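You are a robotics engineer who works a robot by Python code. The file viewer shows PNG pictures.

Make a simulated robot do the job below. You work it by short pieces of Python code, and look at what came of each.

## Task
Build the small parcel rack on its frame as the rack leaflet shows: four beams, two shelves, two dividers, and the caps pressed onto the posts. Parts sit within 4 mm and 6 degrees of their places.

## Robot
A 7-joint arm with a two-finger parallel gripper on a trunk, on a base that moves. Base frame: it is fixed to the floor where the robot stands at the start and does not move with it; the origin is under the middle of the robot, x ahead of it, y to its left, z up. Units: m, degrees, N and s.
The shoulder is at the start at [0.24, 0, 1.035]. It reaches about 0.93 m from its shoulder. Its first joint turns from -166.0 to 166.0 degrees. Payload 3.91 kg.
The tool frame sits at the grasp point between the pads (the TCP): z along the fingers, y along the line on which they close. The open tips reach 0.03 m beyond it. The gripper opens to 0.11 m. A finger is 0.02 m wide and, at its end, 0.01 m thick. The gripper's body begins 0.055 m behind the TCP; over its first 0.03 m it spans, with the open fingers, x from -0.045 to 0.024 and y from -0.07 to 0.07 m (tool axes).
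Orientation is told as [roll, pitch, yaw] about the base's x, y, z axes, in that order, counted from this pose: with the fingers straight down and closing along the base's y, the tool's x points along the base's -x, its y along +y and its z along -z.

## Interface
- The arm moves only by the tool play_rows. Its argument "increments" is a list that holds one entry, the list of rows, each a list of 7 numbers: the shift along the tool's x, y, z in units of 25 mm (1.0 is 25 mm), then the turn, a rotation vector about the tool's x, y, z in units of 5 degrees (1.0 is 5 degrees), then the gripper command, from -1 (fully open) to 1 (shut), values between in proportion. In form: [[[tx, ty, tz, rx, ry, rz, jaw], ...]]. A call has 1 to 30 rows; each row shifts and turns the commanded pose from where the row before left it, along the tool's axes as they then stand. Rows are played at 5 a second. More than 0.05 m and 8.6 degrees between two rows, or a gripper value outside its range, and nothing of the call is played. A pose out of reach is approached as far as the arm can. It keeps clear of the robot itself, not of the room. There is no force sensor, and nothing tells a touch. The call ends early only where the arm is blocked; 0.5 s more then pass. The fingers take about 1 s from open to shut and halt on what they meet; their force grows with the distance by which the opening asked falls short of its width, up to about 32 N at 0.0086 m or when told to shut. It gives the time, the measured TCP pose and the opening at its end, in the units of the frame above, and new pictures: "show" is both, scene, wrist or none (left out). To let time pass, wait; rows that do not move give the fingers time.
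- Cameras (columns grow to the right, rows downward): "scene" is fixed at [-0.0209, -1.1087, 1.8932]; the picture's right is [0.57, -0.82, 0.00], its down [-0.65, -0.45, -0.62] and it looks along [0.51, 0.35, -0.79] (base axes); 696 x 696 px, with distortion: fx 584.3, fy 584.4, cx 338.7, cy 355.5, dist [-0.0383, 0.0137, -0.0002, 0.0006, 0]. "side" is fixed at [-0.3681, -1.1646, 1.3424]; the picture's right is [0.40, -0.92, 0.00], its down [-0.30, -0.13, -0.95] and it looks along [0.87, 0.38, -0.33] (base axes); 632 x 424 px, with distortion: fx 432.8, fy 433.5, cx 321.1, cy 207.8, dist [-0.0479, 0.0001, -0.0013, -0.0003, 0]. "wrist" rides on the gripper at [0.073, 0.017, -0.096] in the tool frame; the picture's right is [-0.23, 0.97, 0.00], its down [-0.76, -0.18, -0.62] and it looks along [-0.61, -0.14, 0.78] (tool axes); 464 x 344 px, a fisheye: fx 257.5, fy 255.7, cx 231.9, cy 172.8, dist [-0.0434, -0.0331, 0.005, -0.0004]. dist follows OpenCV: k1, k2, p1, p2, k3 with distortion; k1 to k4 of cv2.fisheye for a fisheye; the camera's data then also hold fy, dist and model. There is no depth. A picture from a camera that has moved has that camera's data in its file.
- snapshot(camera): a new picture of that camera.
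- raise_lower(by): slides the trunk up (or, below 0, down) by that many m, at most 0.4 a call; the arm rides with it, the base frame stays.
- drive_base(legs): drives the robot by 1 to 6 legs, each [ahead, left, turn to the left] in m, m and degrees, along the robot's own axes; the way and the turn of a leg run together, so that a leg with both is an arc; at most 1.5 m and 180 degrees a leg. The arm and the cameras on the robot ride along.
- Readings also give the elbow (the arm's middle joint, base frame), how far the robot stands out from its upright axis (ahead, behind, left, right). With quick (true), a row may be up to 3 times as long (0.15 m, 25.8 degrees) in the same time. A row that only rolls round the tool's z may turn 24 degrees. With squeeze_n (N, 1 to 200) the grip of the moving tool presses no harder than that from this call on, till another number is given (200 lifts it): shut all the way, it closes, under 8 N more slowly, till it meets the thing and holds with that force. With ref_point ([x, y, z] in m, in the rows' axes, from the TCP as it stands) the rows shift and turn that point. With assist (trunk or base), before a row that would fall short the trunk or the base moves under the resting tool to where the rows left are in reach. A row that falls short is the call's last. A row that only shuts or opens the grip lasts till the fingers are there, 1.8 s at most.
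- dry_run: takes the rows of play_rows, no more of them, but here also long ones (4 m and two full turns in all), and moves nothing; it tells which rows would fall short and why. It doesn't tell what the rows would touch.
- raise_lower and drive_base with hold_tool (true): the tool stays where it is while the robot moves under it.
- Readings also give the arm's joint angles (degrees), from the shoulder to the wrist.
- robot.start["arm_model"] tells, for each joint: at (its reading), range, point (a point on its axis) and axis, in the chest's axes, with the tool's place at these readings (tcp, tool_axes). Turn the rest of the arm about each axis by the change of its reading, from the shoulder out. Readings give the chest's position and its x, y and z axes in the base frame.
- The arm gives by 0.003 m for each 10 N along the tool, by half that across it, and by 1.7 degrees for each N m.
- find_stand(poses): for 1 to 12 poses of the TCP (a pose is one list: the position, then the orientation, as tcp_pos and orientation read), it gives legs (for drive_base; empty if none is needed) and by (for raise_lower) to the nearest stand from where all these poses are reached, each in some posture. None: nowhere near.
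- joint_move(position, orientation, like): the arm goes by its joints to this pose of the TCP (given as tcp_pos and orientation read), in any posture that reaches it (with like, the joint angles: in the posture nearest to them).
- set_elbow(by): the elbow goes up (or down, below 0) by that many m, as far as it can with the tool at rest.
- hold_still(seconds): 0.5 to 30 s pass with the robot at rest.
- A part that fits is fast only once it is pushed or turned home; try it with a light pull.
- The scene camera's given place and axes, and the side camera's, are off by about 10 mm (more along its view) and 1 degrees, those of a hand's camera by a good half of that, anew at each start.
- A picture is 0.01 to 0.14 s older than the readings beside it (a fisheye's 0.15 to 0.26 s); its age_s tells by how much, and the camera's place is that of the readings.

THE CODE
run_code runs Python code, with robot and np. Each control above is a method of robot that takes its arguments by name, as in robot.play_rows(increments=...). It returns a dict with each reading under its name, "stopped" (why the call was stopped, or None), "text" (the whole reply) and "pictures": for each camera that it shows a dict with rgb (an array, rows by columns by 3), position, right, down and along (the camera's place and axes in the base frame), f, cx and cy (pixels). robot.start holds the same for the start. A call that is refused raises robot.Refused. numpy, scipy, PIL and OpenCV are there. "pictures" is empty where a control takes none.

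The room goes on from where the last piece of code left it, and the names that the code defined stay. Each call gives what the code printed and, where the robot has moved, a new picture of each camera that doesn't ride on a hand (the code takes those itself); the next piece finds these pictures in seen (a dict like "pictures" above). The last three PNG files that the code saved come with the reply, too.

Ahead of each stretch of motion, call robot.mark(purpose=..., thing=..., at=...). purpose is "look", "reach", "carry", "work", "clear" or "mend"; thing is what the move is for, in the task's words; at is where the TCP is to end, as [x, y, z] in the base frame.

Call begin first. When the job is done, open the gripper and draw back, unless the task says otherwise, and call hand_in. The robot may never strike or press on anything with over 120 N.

Request:
begin()

```text
The code runs in /workdir/runs/start0.
t: 0.0
tcp_pos: [0.3877, -0.2845, 1.1958]
orientation: [0.0, -0.1, 0.0]
grip_width: 0.11
joint angles: [-3.9, 119.3, 48.9, 106.6, 46.1, 114.2, 56.2]
elbow: [0.5431, -0.0072, 1.2318]
trunk travel left (down, up): [-0.55, 0.132]
robot x, y, heading: [-0.0, -0.0015, -0.2]
stands out: [0.621, 0.34, 0.34, 0.355]
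chest position: [0.1388, 0.0009, 1.0348]
chest axes: [[1.0, 0.0, 0.0], [0.0, 1.0, 0.0], [0.0, 0.0, 1.0]]
at 0 s; pictures: scene, side
```

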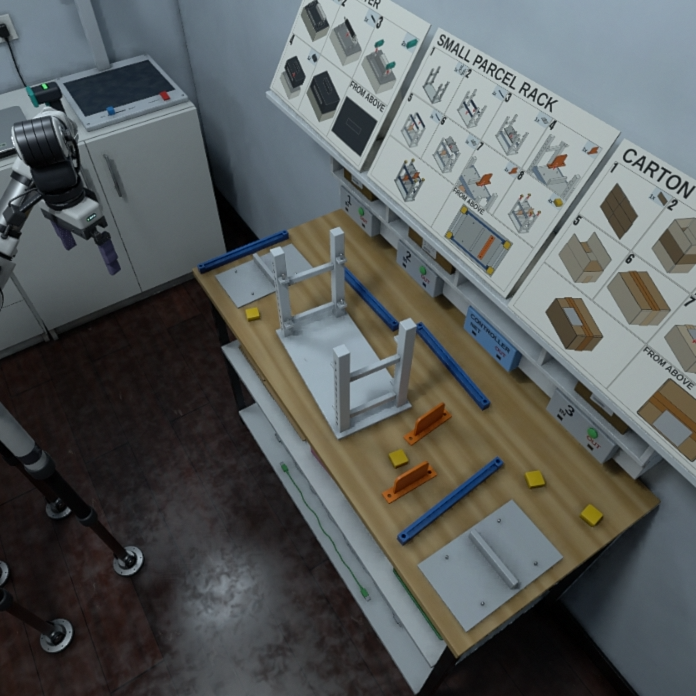

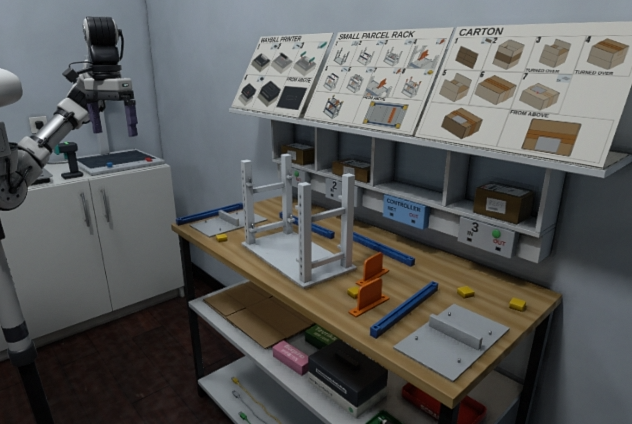

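```python
import numpy as np, cv2
from PIL import Image
s=robot.start
for k,v in s.items():
    if k!='pictures': print(k,v)
for k,p in s['pictures'].items():
    print(k,{a:b for a,b in p.items() if a!='rgb'})
def crop(img,box,sc,name):
    im=Image.fromarray(img).crop(box); im=im.resize((int(im.width*sc),int(im.height*sc)),Image.LANCZOS); im.save(name)
sc=s['pictures']['scene']['rgb']
crop(sc,(360,20,630,300),4.5,'leaf.png')
crop(sc,(180,200,480,470),4.5,'rack.png')
w=robot.snapshot(camera='wrist')
print(w['text'])
wp=w['pictures']['wrist']
print({a:b for a,b in wp.items() if a!='rgb'})
crop(wp['rgb'],(0,0,464,344),2,'wrist.png')
```

```text
stopped None
text t: 0.0
tcp_pos: [0.3877, -0.2845, 1.1958]
orientation: [0.0, -0.1, 0.0]
grip_width: 0.11
joint angles: [-3.9, 119.3, 48.9, 106.6, 46.1, 114.2, 56.2]
elbow: [0.5431, -0.0072, 1.2318]
trunk travel left (down, up): [-0.55, 0.132]
robot x, y, heading: [-0.0, -0.0015, -0.2]
stands out: [0.621, 0.34, 0.34, 0.355]
chest position: [0.1388, 0.0009, 1.0348]
chest axes: [[1.0, 0.0, 0.0], [0.0, 1.0, 0.0], [0.0, 0.0, 1.0]]
t 0.0
tcp_pos [0.3877, -0.2845, 1.1958]
orientation [0.0, -0.1, 0.0]
grip_width 0.11
joint angles [-3.9, 119.3, 48.9, 106.6, 46.1, 114.2, 56.2]
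elbow [0.5431, -0.0072, 1.2318]
trunk travel left (down, up) [-0.55, 0.132]
robot x, y, heading [-0.0, -0.0015, -0.2]
stands out [0.621, 0.34, 0.34, 0.355]
chest position [0.1388, 0.0009, 1.0348]
chest axes [[1.0, 0.0, 0.0], [0.0, 1.0, 0.0], [0.0, 0.0, 1.0]]
arm_model {'at': [-3.87, 119.26, 48.87, 106.58, 46.09, 114.22, 56.25], 'range': [[-164.0, 164.0], [-66.0, 124.0], [-147.0, 147.0], [2.0, 147.0], [-164.0, 164.0], [-115.0, 115.0], [-172.0, 172.0]], 'point': [[0.1, 0.0, 0.1], [0.1, 0.0, 0.0], [0.194, 0.0064, 0.0528], [0.4038, -0.0061, 0.1962], [0.3721, -0.0992, 0.2658], [0.248, -0.2847, 0.3663], [0.248, -0.2847, 0.2963]], 'axis': [[0.0, 0.0, -1.0], [0.0675, -0.9977, 0.0], [0.8704, 0.0589, 0.4888], [0.4117, -0.6314, -0.6571], [-0.5071, -0.7578, 0.4105], [0.831, -0.5562, -0.0002], [-0.0004, -0.0002, -1.0]], 'slides': [False, False, False, False, False, False, False], 'tcp': [0.2479, -0.2847, 0.1613], 'tool_axes': [[-1.0, 0.0007, 0.0004], [0.0007, 1.0, -0.0002], [-0.0004, -0.0002, -1.0]]}
scene {'position': array([-0.0209, -1.1087,  1.8932]), 'right': array([ 0.5682, -0.8229,  0.    ]), 'down': array([-0.6483, -0.4476, -0.616 ]), 'along': array([ 0.5069,  0.35  , -0.7878]), 'f': 584.3, 'cx': 338.7, 'cy': 355.5, 'fy': 584.4, 'dist': array([-0.0383,  0.0137, -0.0002,  0.0006,  0.    ]), 'model': 'radial', 'age_s': 0.084}
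wrist {'position': array([ 0.315 , -0.2668,  1.2938]), 'right': array([2.285e-01, 9.735e-01, 3.000e-04]), 'down': array([ 0.7625, -0.1791,  0.6217]), 'along': array([ 0.6052, -0.1419, -0.7834]), 'f': 257.5, 'cx': 231.9, 'cy': 172.8, 'fy': 255.7, 'dist': array([-0.0434, -0.0331,  0.005 , -0.0004]), 'model': 'fisheye', 'age_s': 0.194}
side {'position': array([-0.3681, -1.1646,  1.3424]), 'right': array([ 0.4023, -0.9155,  0.    ]), 'down': array([-0.2979, -0.1309, -0.9456]), 'along': array([ 0.8657,  0.3804, -0.3254]), 'f': 432.8, 'cx': 321.1, 'cy': 207.8, 'fy': 433.5, 'dist': array([-0.0479,  0.0001, -0.0013, -0.0003,  0.    ]), 'model': 'radial', 'age_s': 0.089}
taken
{'position': array([ 0.315 , -0.2668,  1.2938]), 'right': array([2.285e-01, 9.735e-01, 3.000e-04]), 'down': array([ 0.7625, -0.1791,  0.6217]), 'along': array([ 0.6052, -0.1419, -0.7834]), 'f': 257.5, 'cx': 231.9, 'cy': 172.8, 'fy': 255.7, 'dist': array([-0.0434, -0.0331,  0.005 , -0.0004]), 'model': 'fisheye', 'age_s': 0.194}
at 0 s; pictures: leaf.png, rack.png, wrist.png
```

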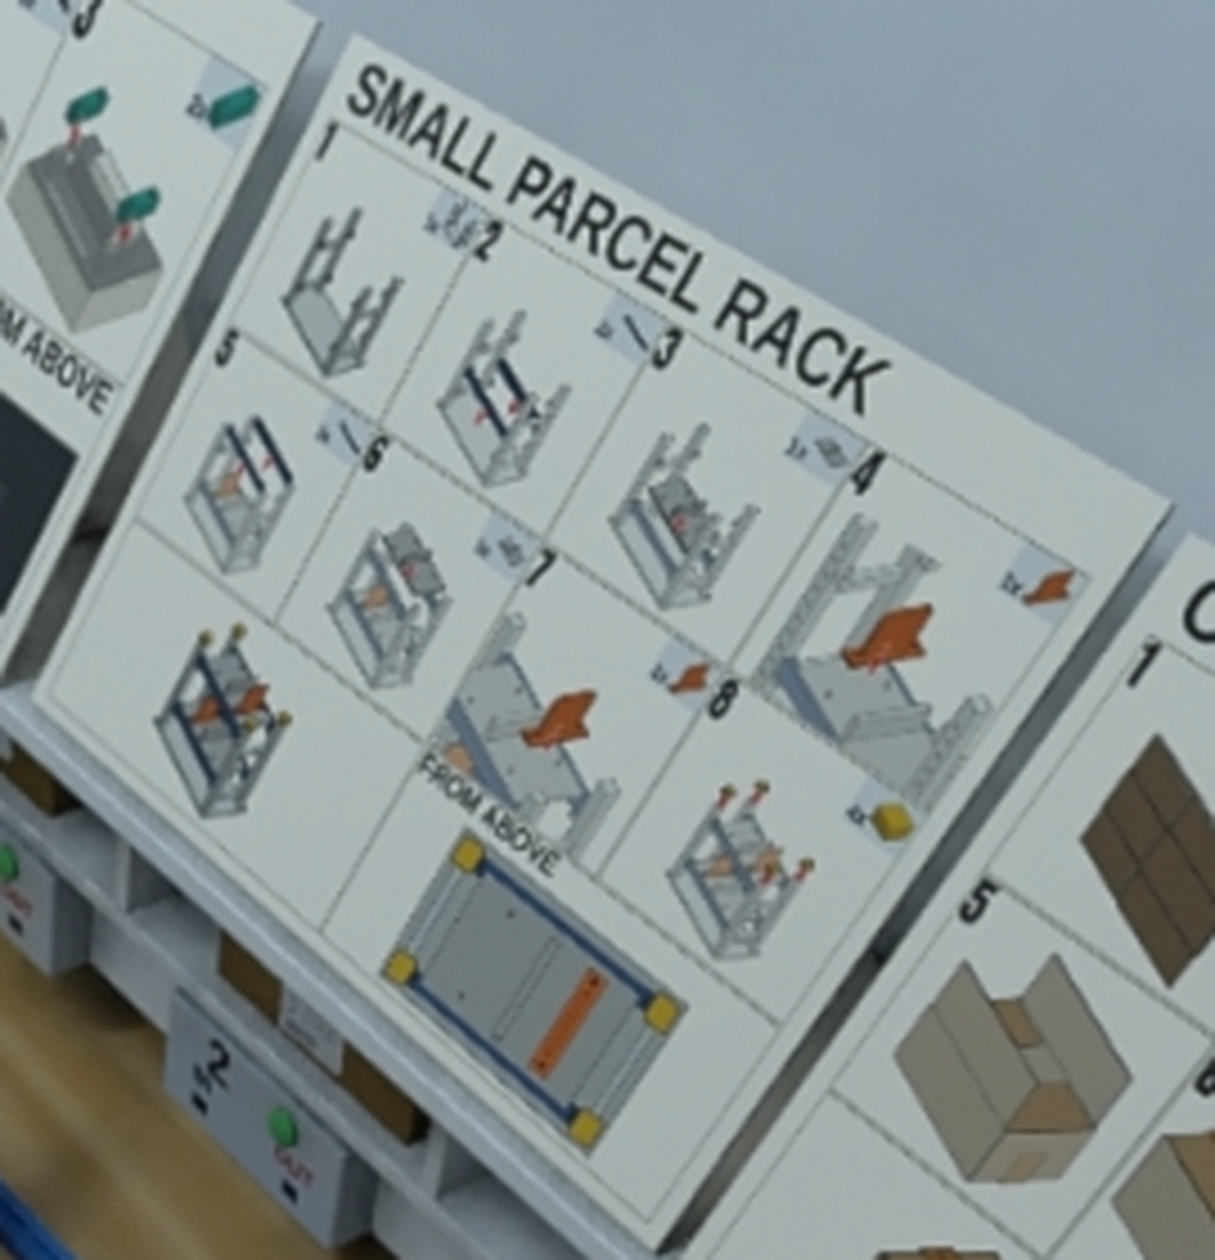

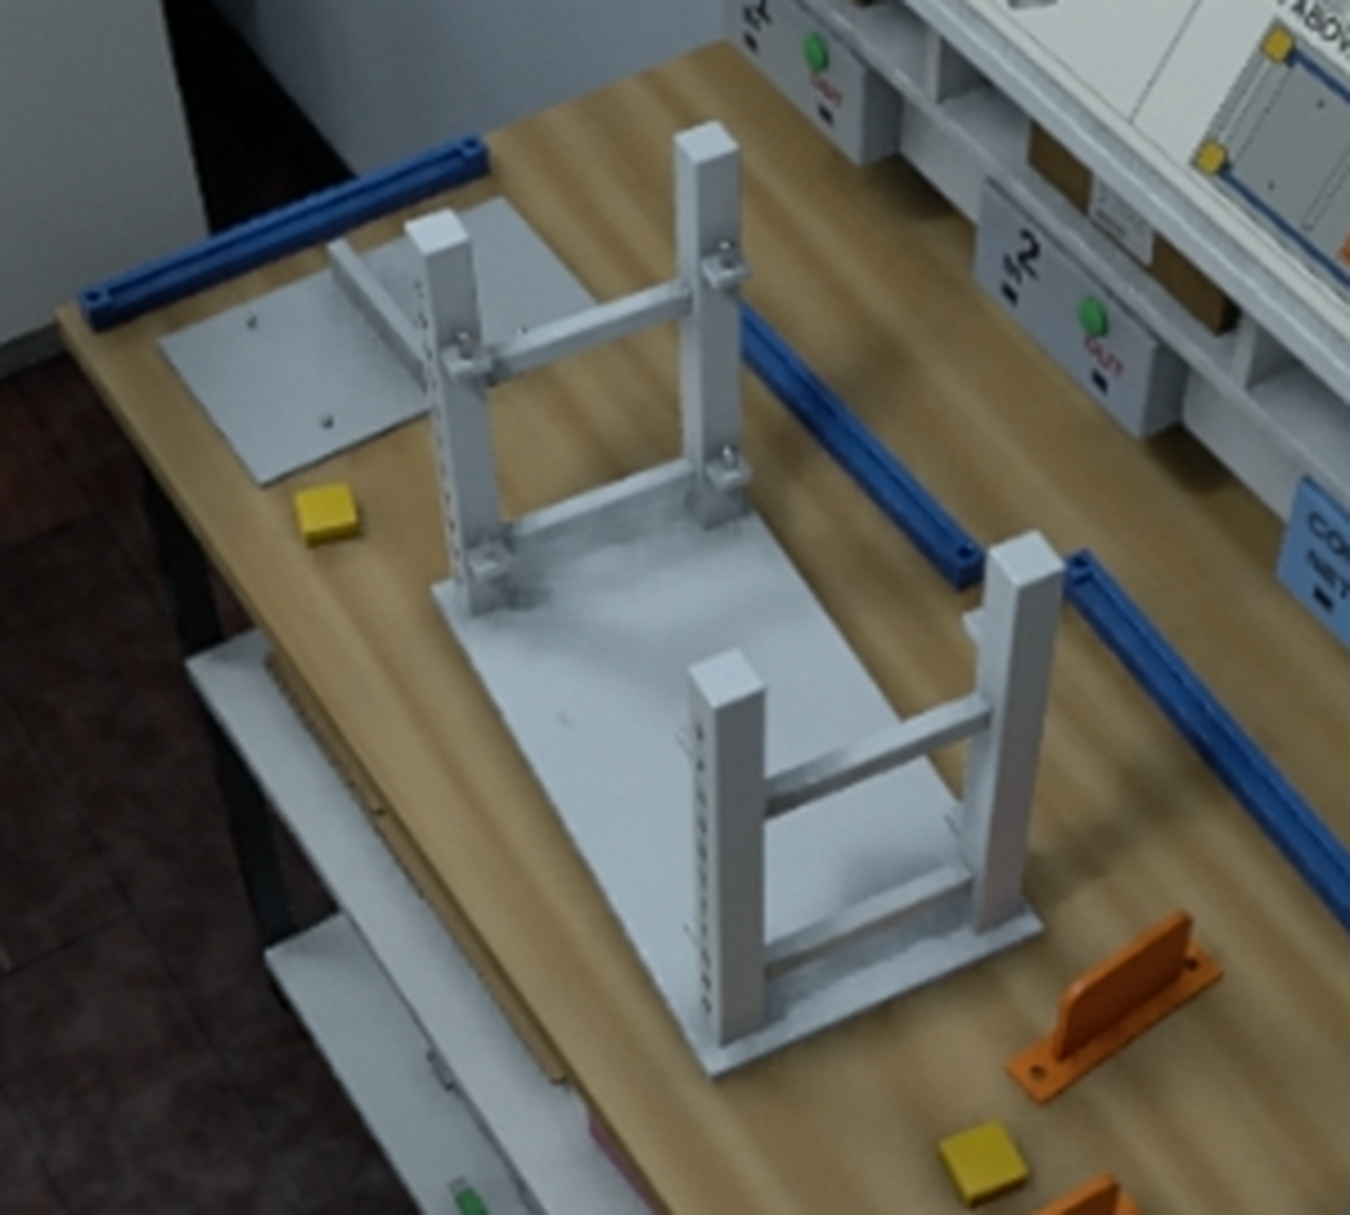

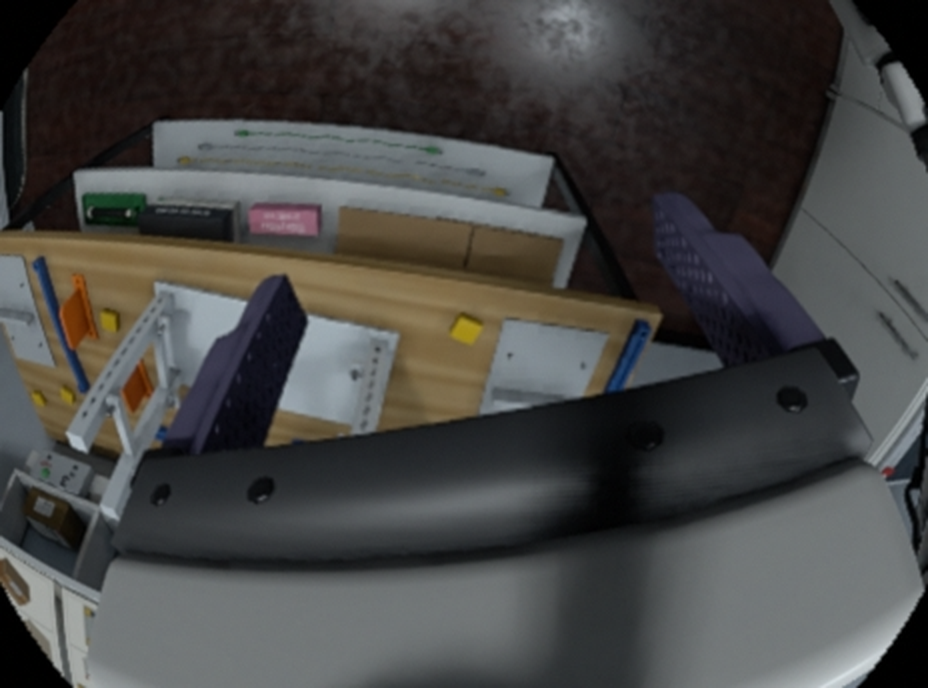

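```python
S0=s['pictures']['scene']; D0=s['pictures']['side']; W0=wp
a=[robot.snapshot(camera='scene')['pictures']['scene']['rgb'].astype(float) for i in range(3)]
print(np.abs(a[0]-a[1]).mean(), np.abs(a[0]-S0['rgb']).mean())
def proj(c,P):
    P=np.atleast_2d(np.array(P,float))-c['position']
    x=P@c['right'];y=P@c['down'];z=P@c['along']
    d=c['dist']
    if c['model']=='fisheye':
        r=np.hypot(x,y); th=np.arctan2(r,z)
        td=th*(1+d[0]*th**2+d[1]*th**4+d[2]*th**6+d[3]*th**8)
        u=td*x/np.maximum(r,1e-12); v=td*y/np.maximum(r,1e-12)
    else:
        x=x/z;y=y/z;r2=x*x+y*y
        k=1+d[0]*r2+d[1]*r2**2+d[4]*r2**3
        u=x*k+2*d[2]*x*y+d[3]*(r2+2*x*x); v=y*k+d[2]*(r2+2*y*y)+2*d[3]*x*y
    return np.c_[u*c['f']+c['cx'],v*c['fy']+c['cy']]
def ray(c,uv):
    uv=np.atleast_2d(np.array(uv,float))
    K=np.array([[c['f'],0,c['cx']],[0,c['fy'],c['cy']],[0,0,1]])
    if c['model']=='fisheye':
        u=(uv[:,0]-c['cx'])/c['f']; v=(uv[:,1]-c['cy'])/c['fy']; td=np.hypot(u,v); th=td.copy(); d=c['dist']
        for i in range(30):
            f=th*(1+d[0]*th**2+d[1]*th**4+d[2]*th**6+d[3]*th**8)-td
            df=1+3*d[0]*th**2+5*d[1]*th**4+7*d[2]*th**6+9*d[3]*th**8
            th=th-f/df
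        x=np.sin(th)*u/np.maximum(td,1e-12);y=np.sin(th)*v/np.maximum(td,1e-12);z=np.cos(th)
    else:
        n=cv2.undistortPoints(uv.reshape(-1,1,2),K,np.array(c['dist'])).reshape(-1,2)
        x,y,z=n[:,0],n[:,1],np.ones(len(n))
    r=x[:,None]*c['right']+y[:,None]*c['down']+z[:,None]*c['along']
    return r/np.linalg.norm(r,axis=1)[:,None]
def onz(c,uv,z):
    r=ray(c,uv); t=(z-c['position'][2])/r[:,2]
    return c['position']+r*t[:,None]
def tri(obs):
    A=np.zeros((3,3));b=np.zeros(3)
    for c,uv in obs:
        r=ray(c,uv)[0]; M=np.eye(3)-np.outer(r,r); A+=M;b+=M@c['position']
    P=np.linalg.solve(A,b)
    return P,[np.round(proj(c,P)[0]-uv,1) for c,uv in obs]
# rectify leaflet
def rect(img,pts,W,H):
    Hm=cv2.getPerspectiveTransform(np.float32(pts),np.float32([[0,0],[W,0],[W,H],[0,H]]))
    return cv2.warpPerspective(img,Hm,(W,H),flags=cv2.INTER_LANCZOS4)
pts=np.array([[352,35],[1172,502],[660,1255],[30,695]])/4.5+[360,20]-0.5
avg=np.mean(a+[S0['rgb'].astype(float)],0).astype(np.uint8)
Image.fromarray(rect(avg,pts,1500,1200)).save('leaf.png')
crop(D0['rgb'],(290,15,470,145),7,'leaf2.png')
crop(D0['rgb'],(160,130,580,420),3.4,'side.png')
```

```text
0.8087986358832078 0.8086899139032017
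at 0 s; pictures: leaf.png, leaf2.png, side.png
```

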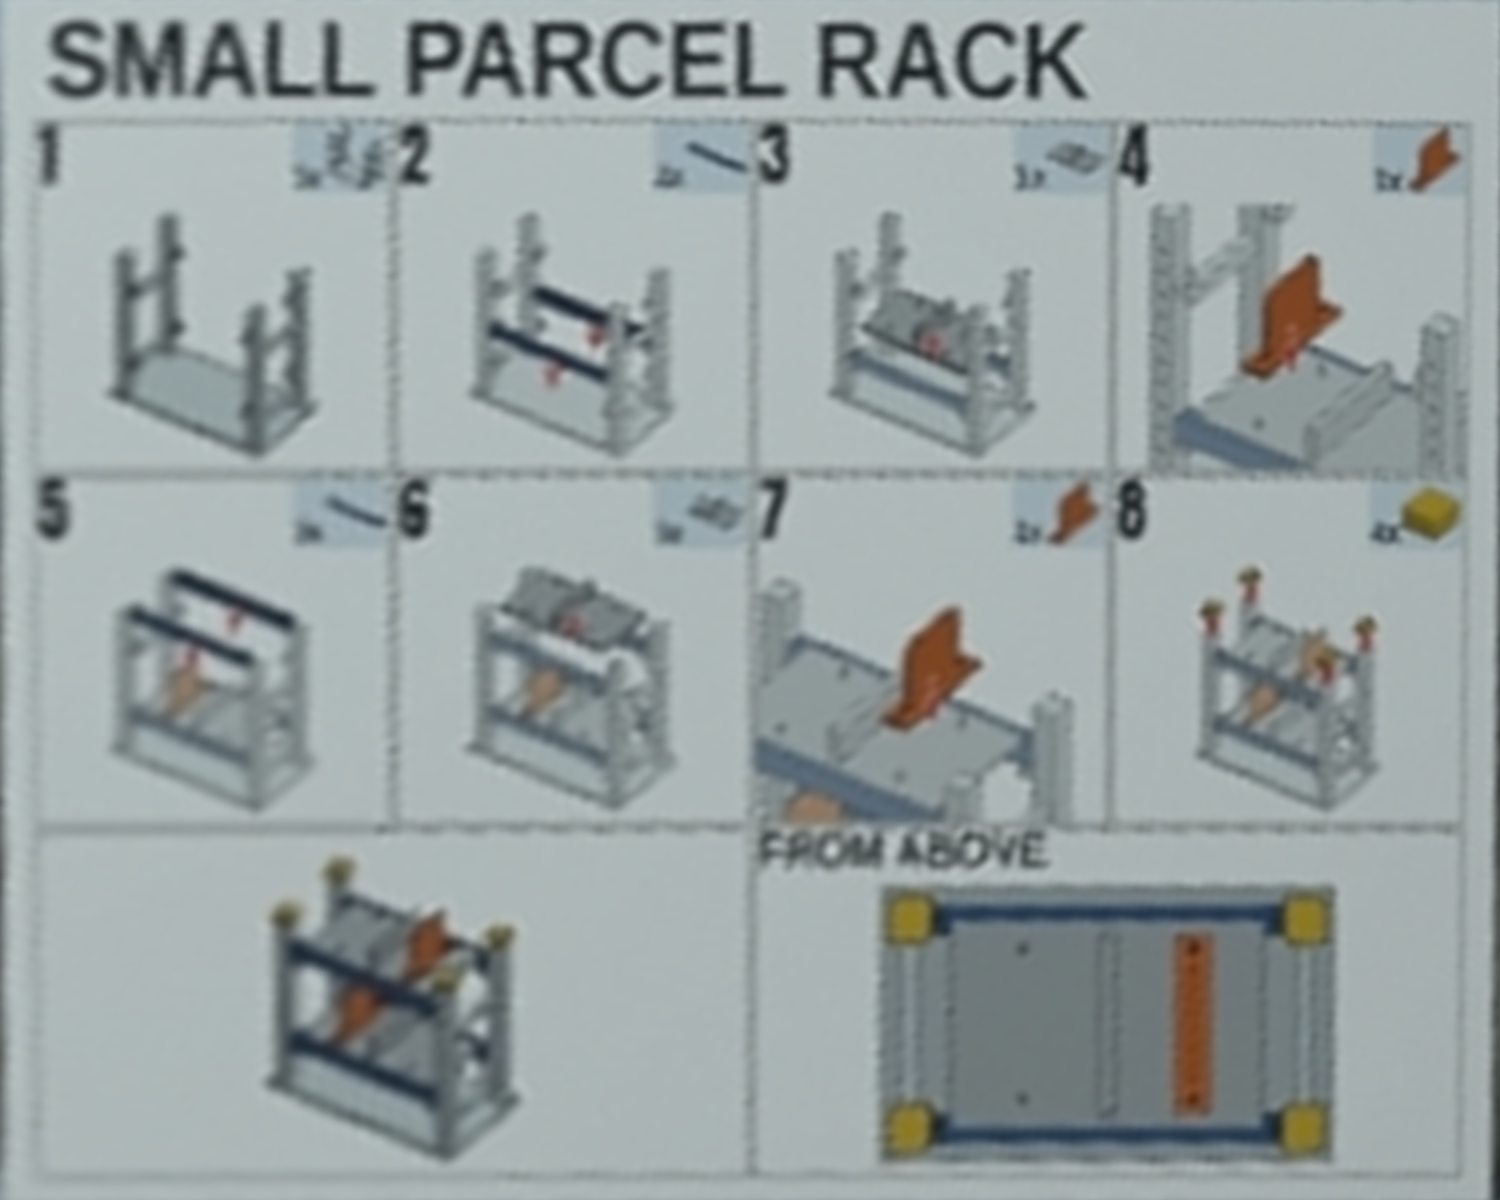

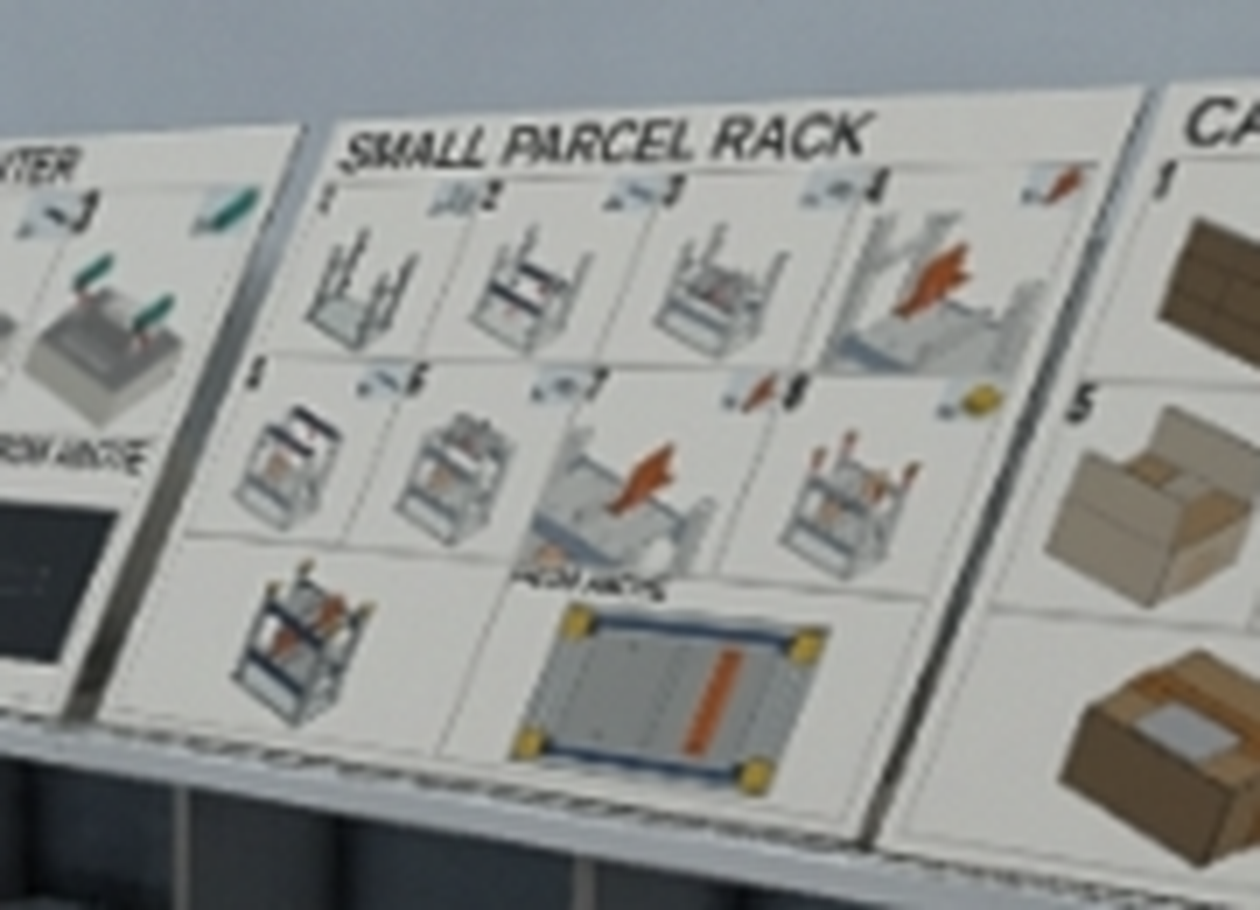

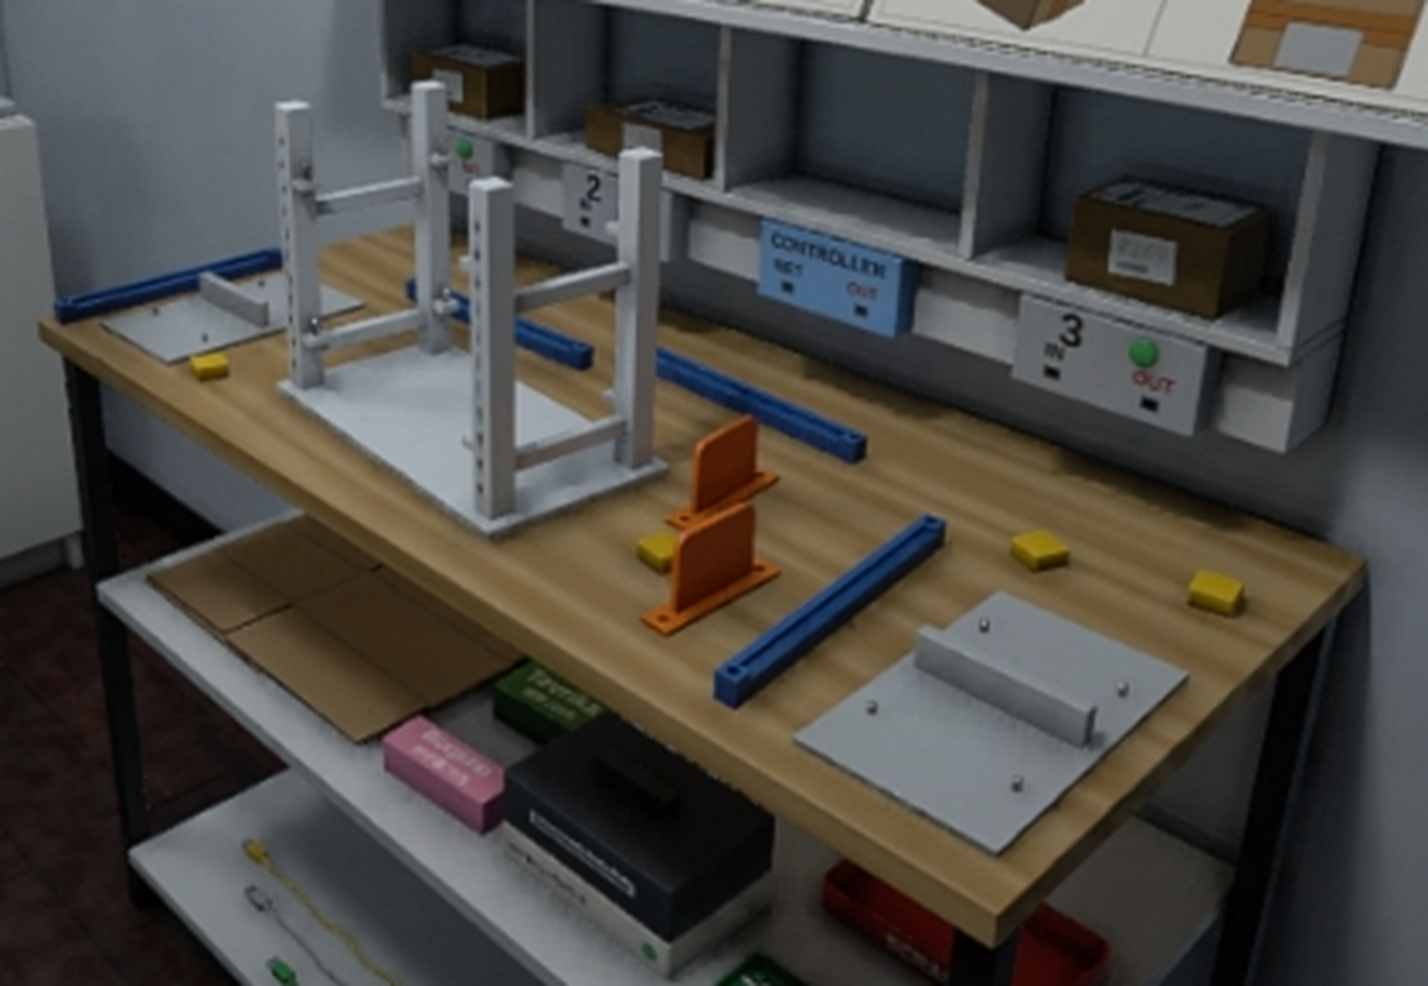

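```python
def avgsnap(cam,n=8):
    ps=[robot.snapshot(camera=cam)['pictures'][cam] for i in range(n)]
    p=dict(ps[-1]); p['rgb']=np.clip(np.mean([q['rgb'].astype(float) for q in ps],0)+.5,0,255).astype(np.uint8); return p
S0=avgsnap('scene'); D0=avgsnap('side'); W0=avgsnap('wrist')
from PIL import ImageDraw
def zoom(p,box,sc,name=None,pts=None,lines=None,gam=0.8,grid=10):
    img=p['rgb'] if isinstance(p,dict) else p
    img=(255*(img/255.)**gam).astype(np.uint8)
    x0,y0,x1,y1=box
    im=Image.fromarray(img).crop(box).resize((int((x1-x0)*sc),int((y1-y0)*sc)),Image.BICUBIC)
    d=ImageDraw.Draw(im)
    f=lambda u,v:((u-x0+.5)*sc,(v-y0+.5)*sc)
    if grid:
        for u in range(-(-x0//grid)*grid,x1,grid):
            X=f(u,0)[0]; d.line([X,0,X,6],fill=(255,255,0)); d.text((X+2,6),str(u),fill=(255,255,0))
        for v in range(-(-y0//grid)*grid,y1,grid):
            Y=f(0,v)[1]; d.line([0,Y,6,Y],fill=(255,255,0)); d.text((8,Y-5),str(v),fill=(255,255,0))
    if lines is not None:
        for L in lines:
            d.line([f(*q) for q in L],fill=(255,0,0),width=1)
    if pts is not None:
        for u,v in pts:
            X,Y=f(u,v); d.line([X-4,Y,X+4,Y],fill=(255,0,255)); d.line([X,Y-4,X,Y+4],fill=(255,0,255))
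    if name: im.save(name)
    return im
zoom(S0,(375,390,615,640),5.5,'a.png')
zoom(S0,(185,215,365,350),8,'b.png')
zoom(D0,(340,240,540,390),7,'c.png')
```

```text
at 0 s; pictures: a.png, b.png, c.png
```

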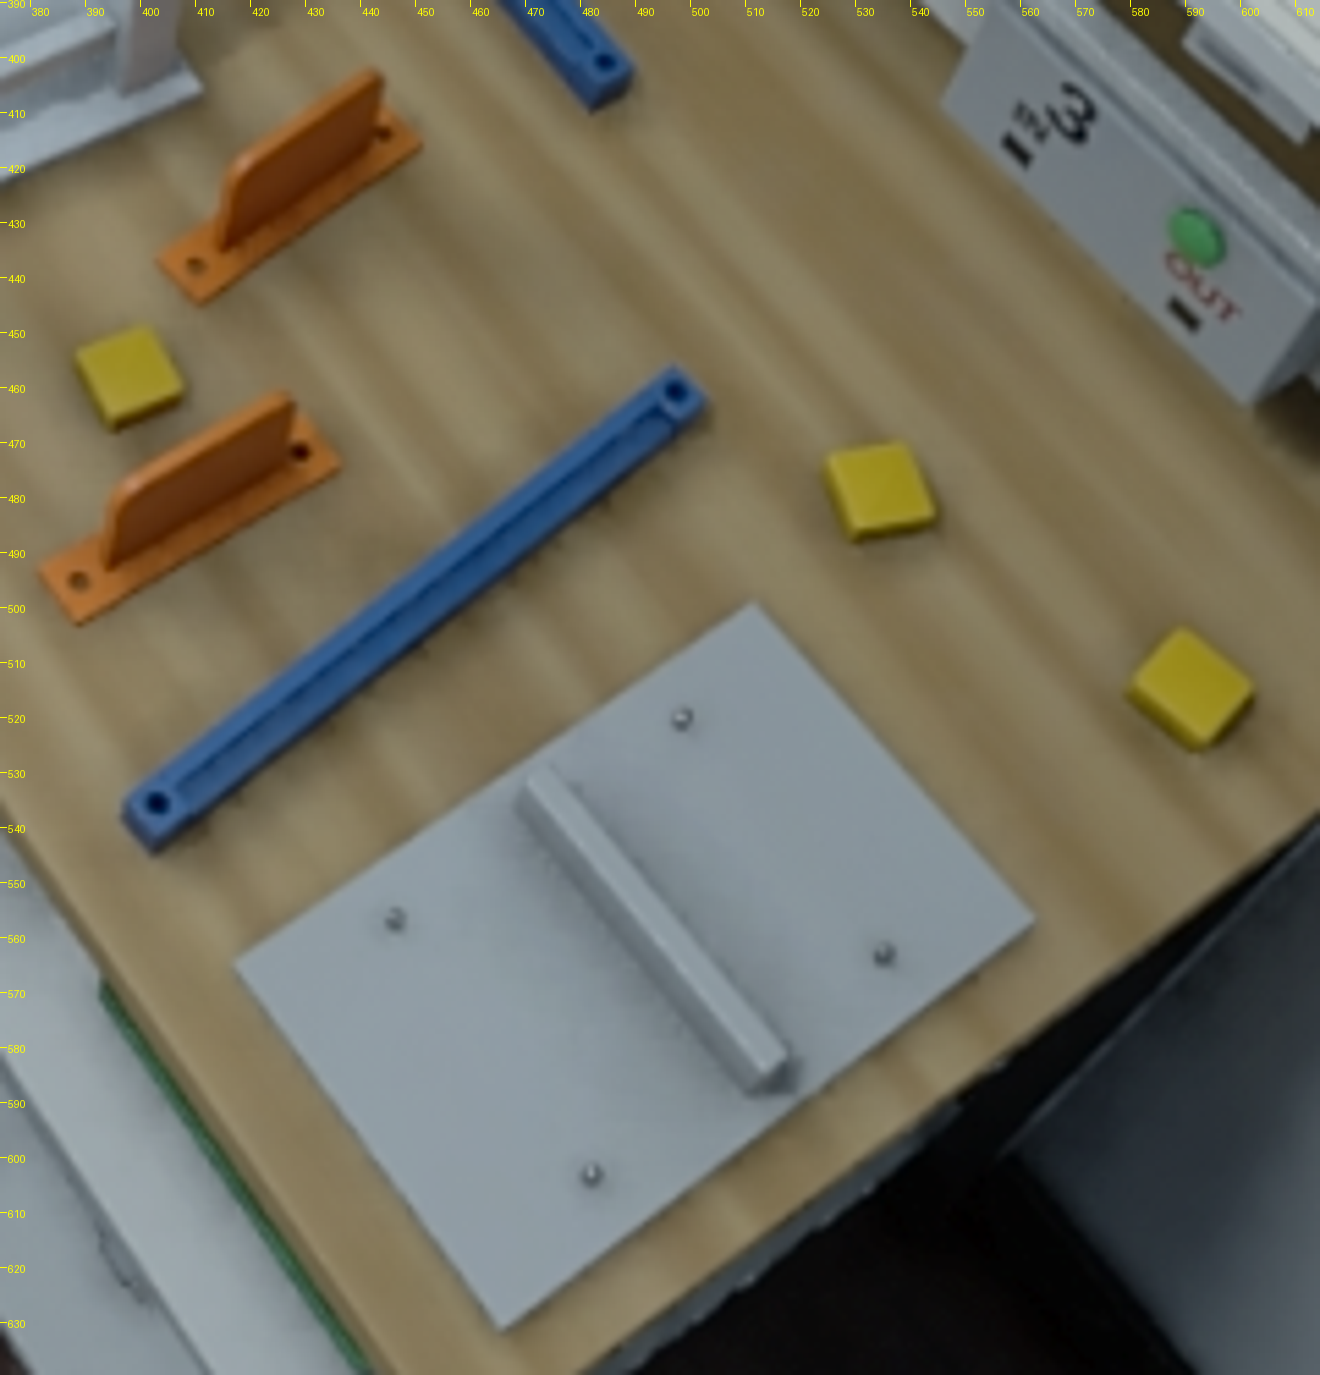

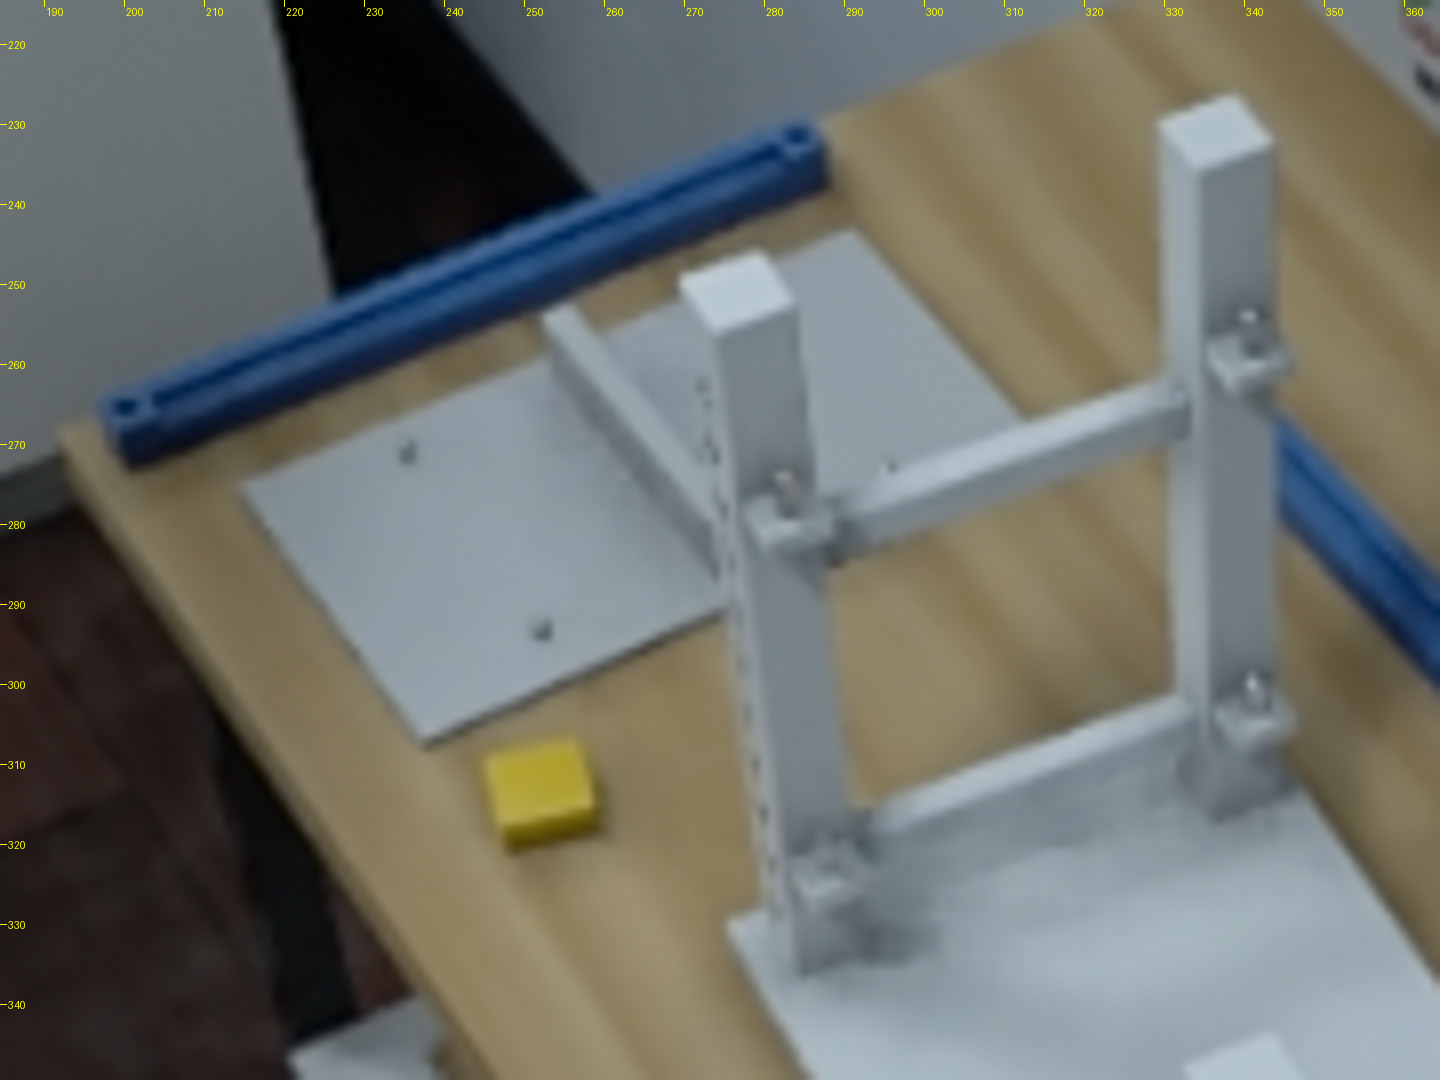

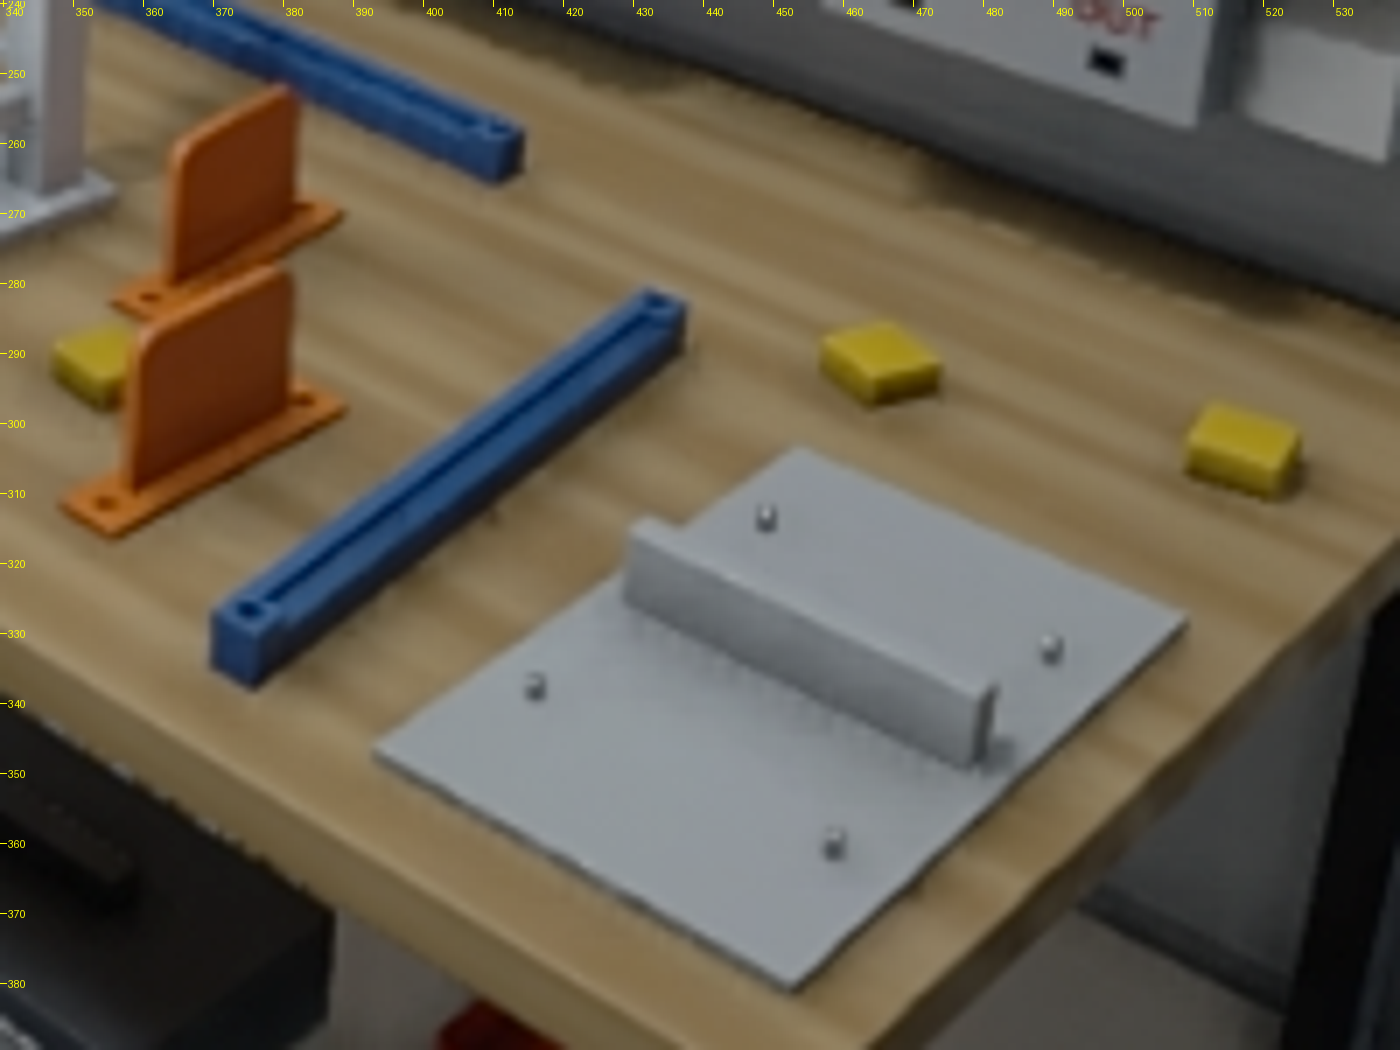

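```python
zoom(S0,(315,255,500,445),7.5,'a.png')
zoom(D0,(230,145,425,295),7.5,'b.png')
zoom(D0,(165,145,310,260),10,'c.png')
```

```text
at 0 s; pictures: a.png, b.png, c.png
```

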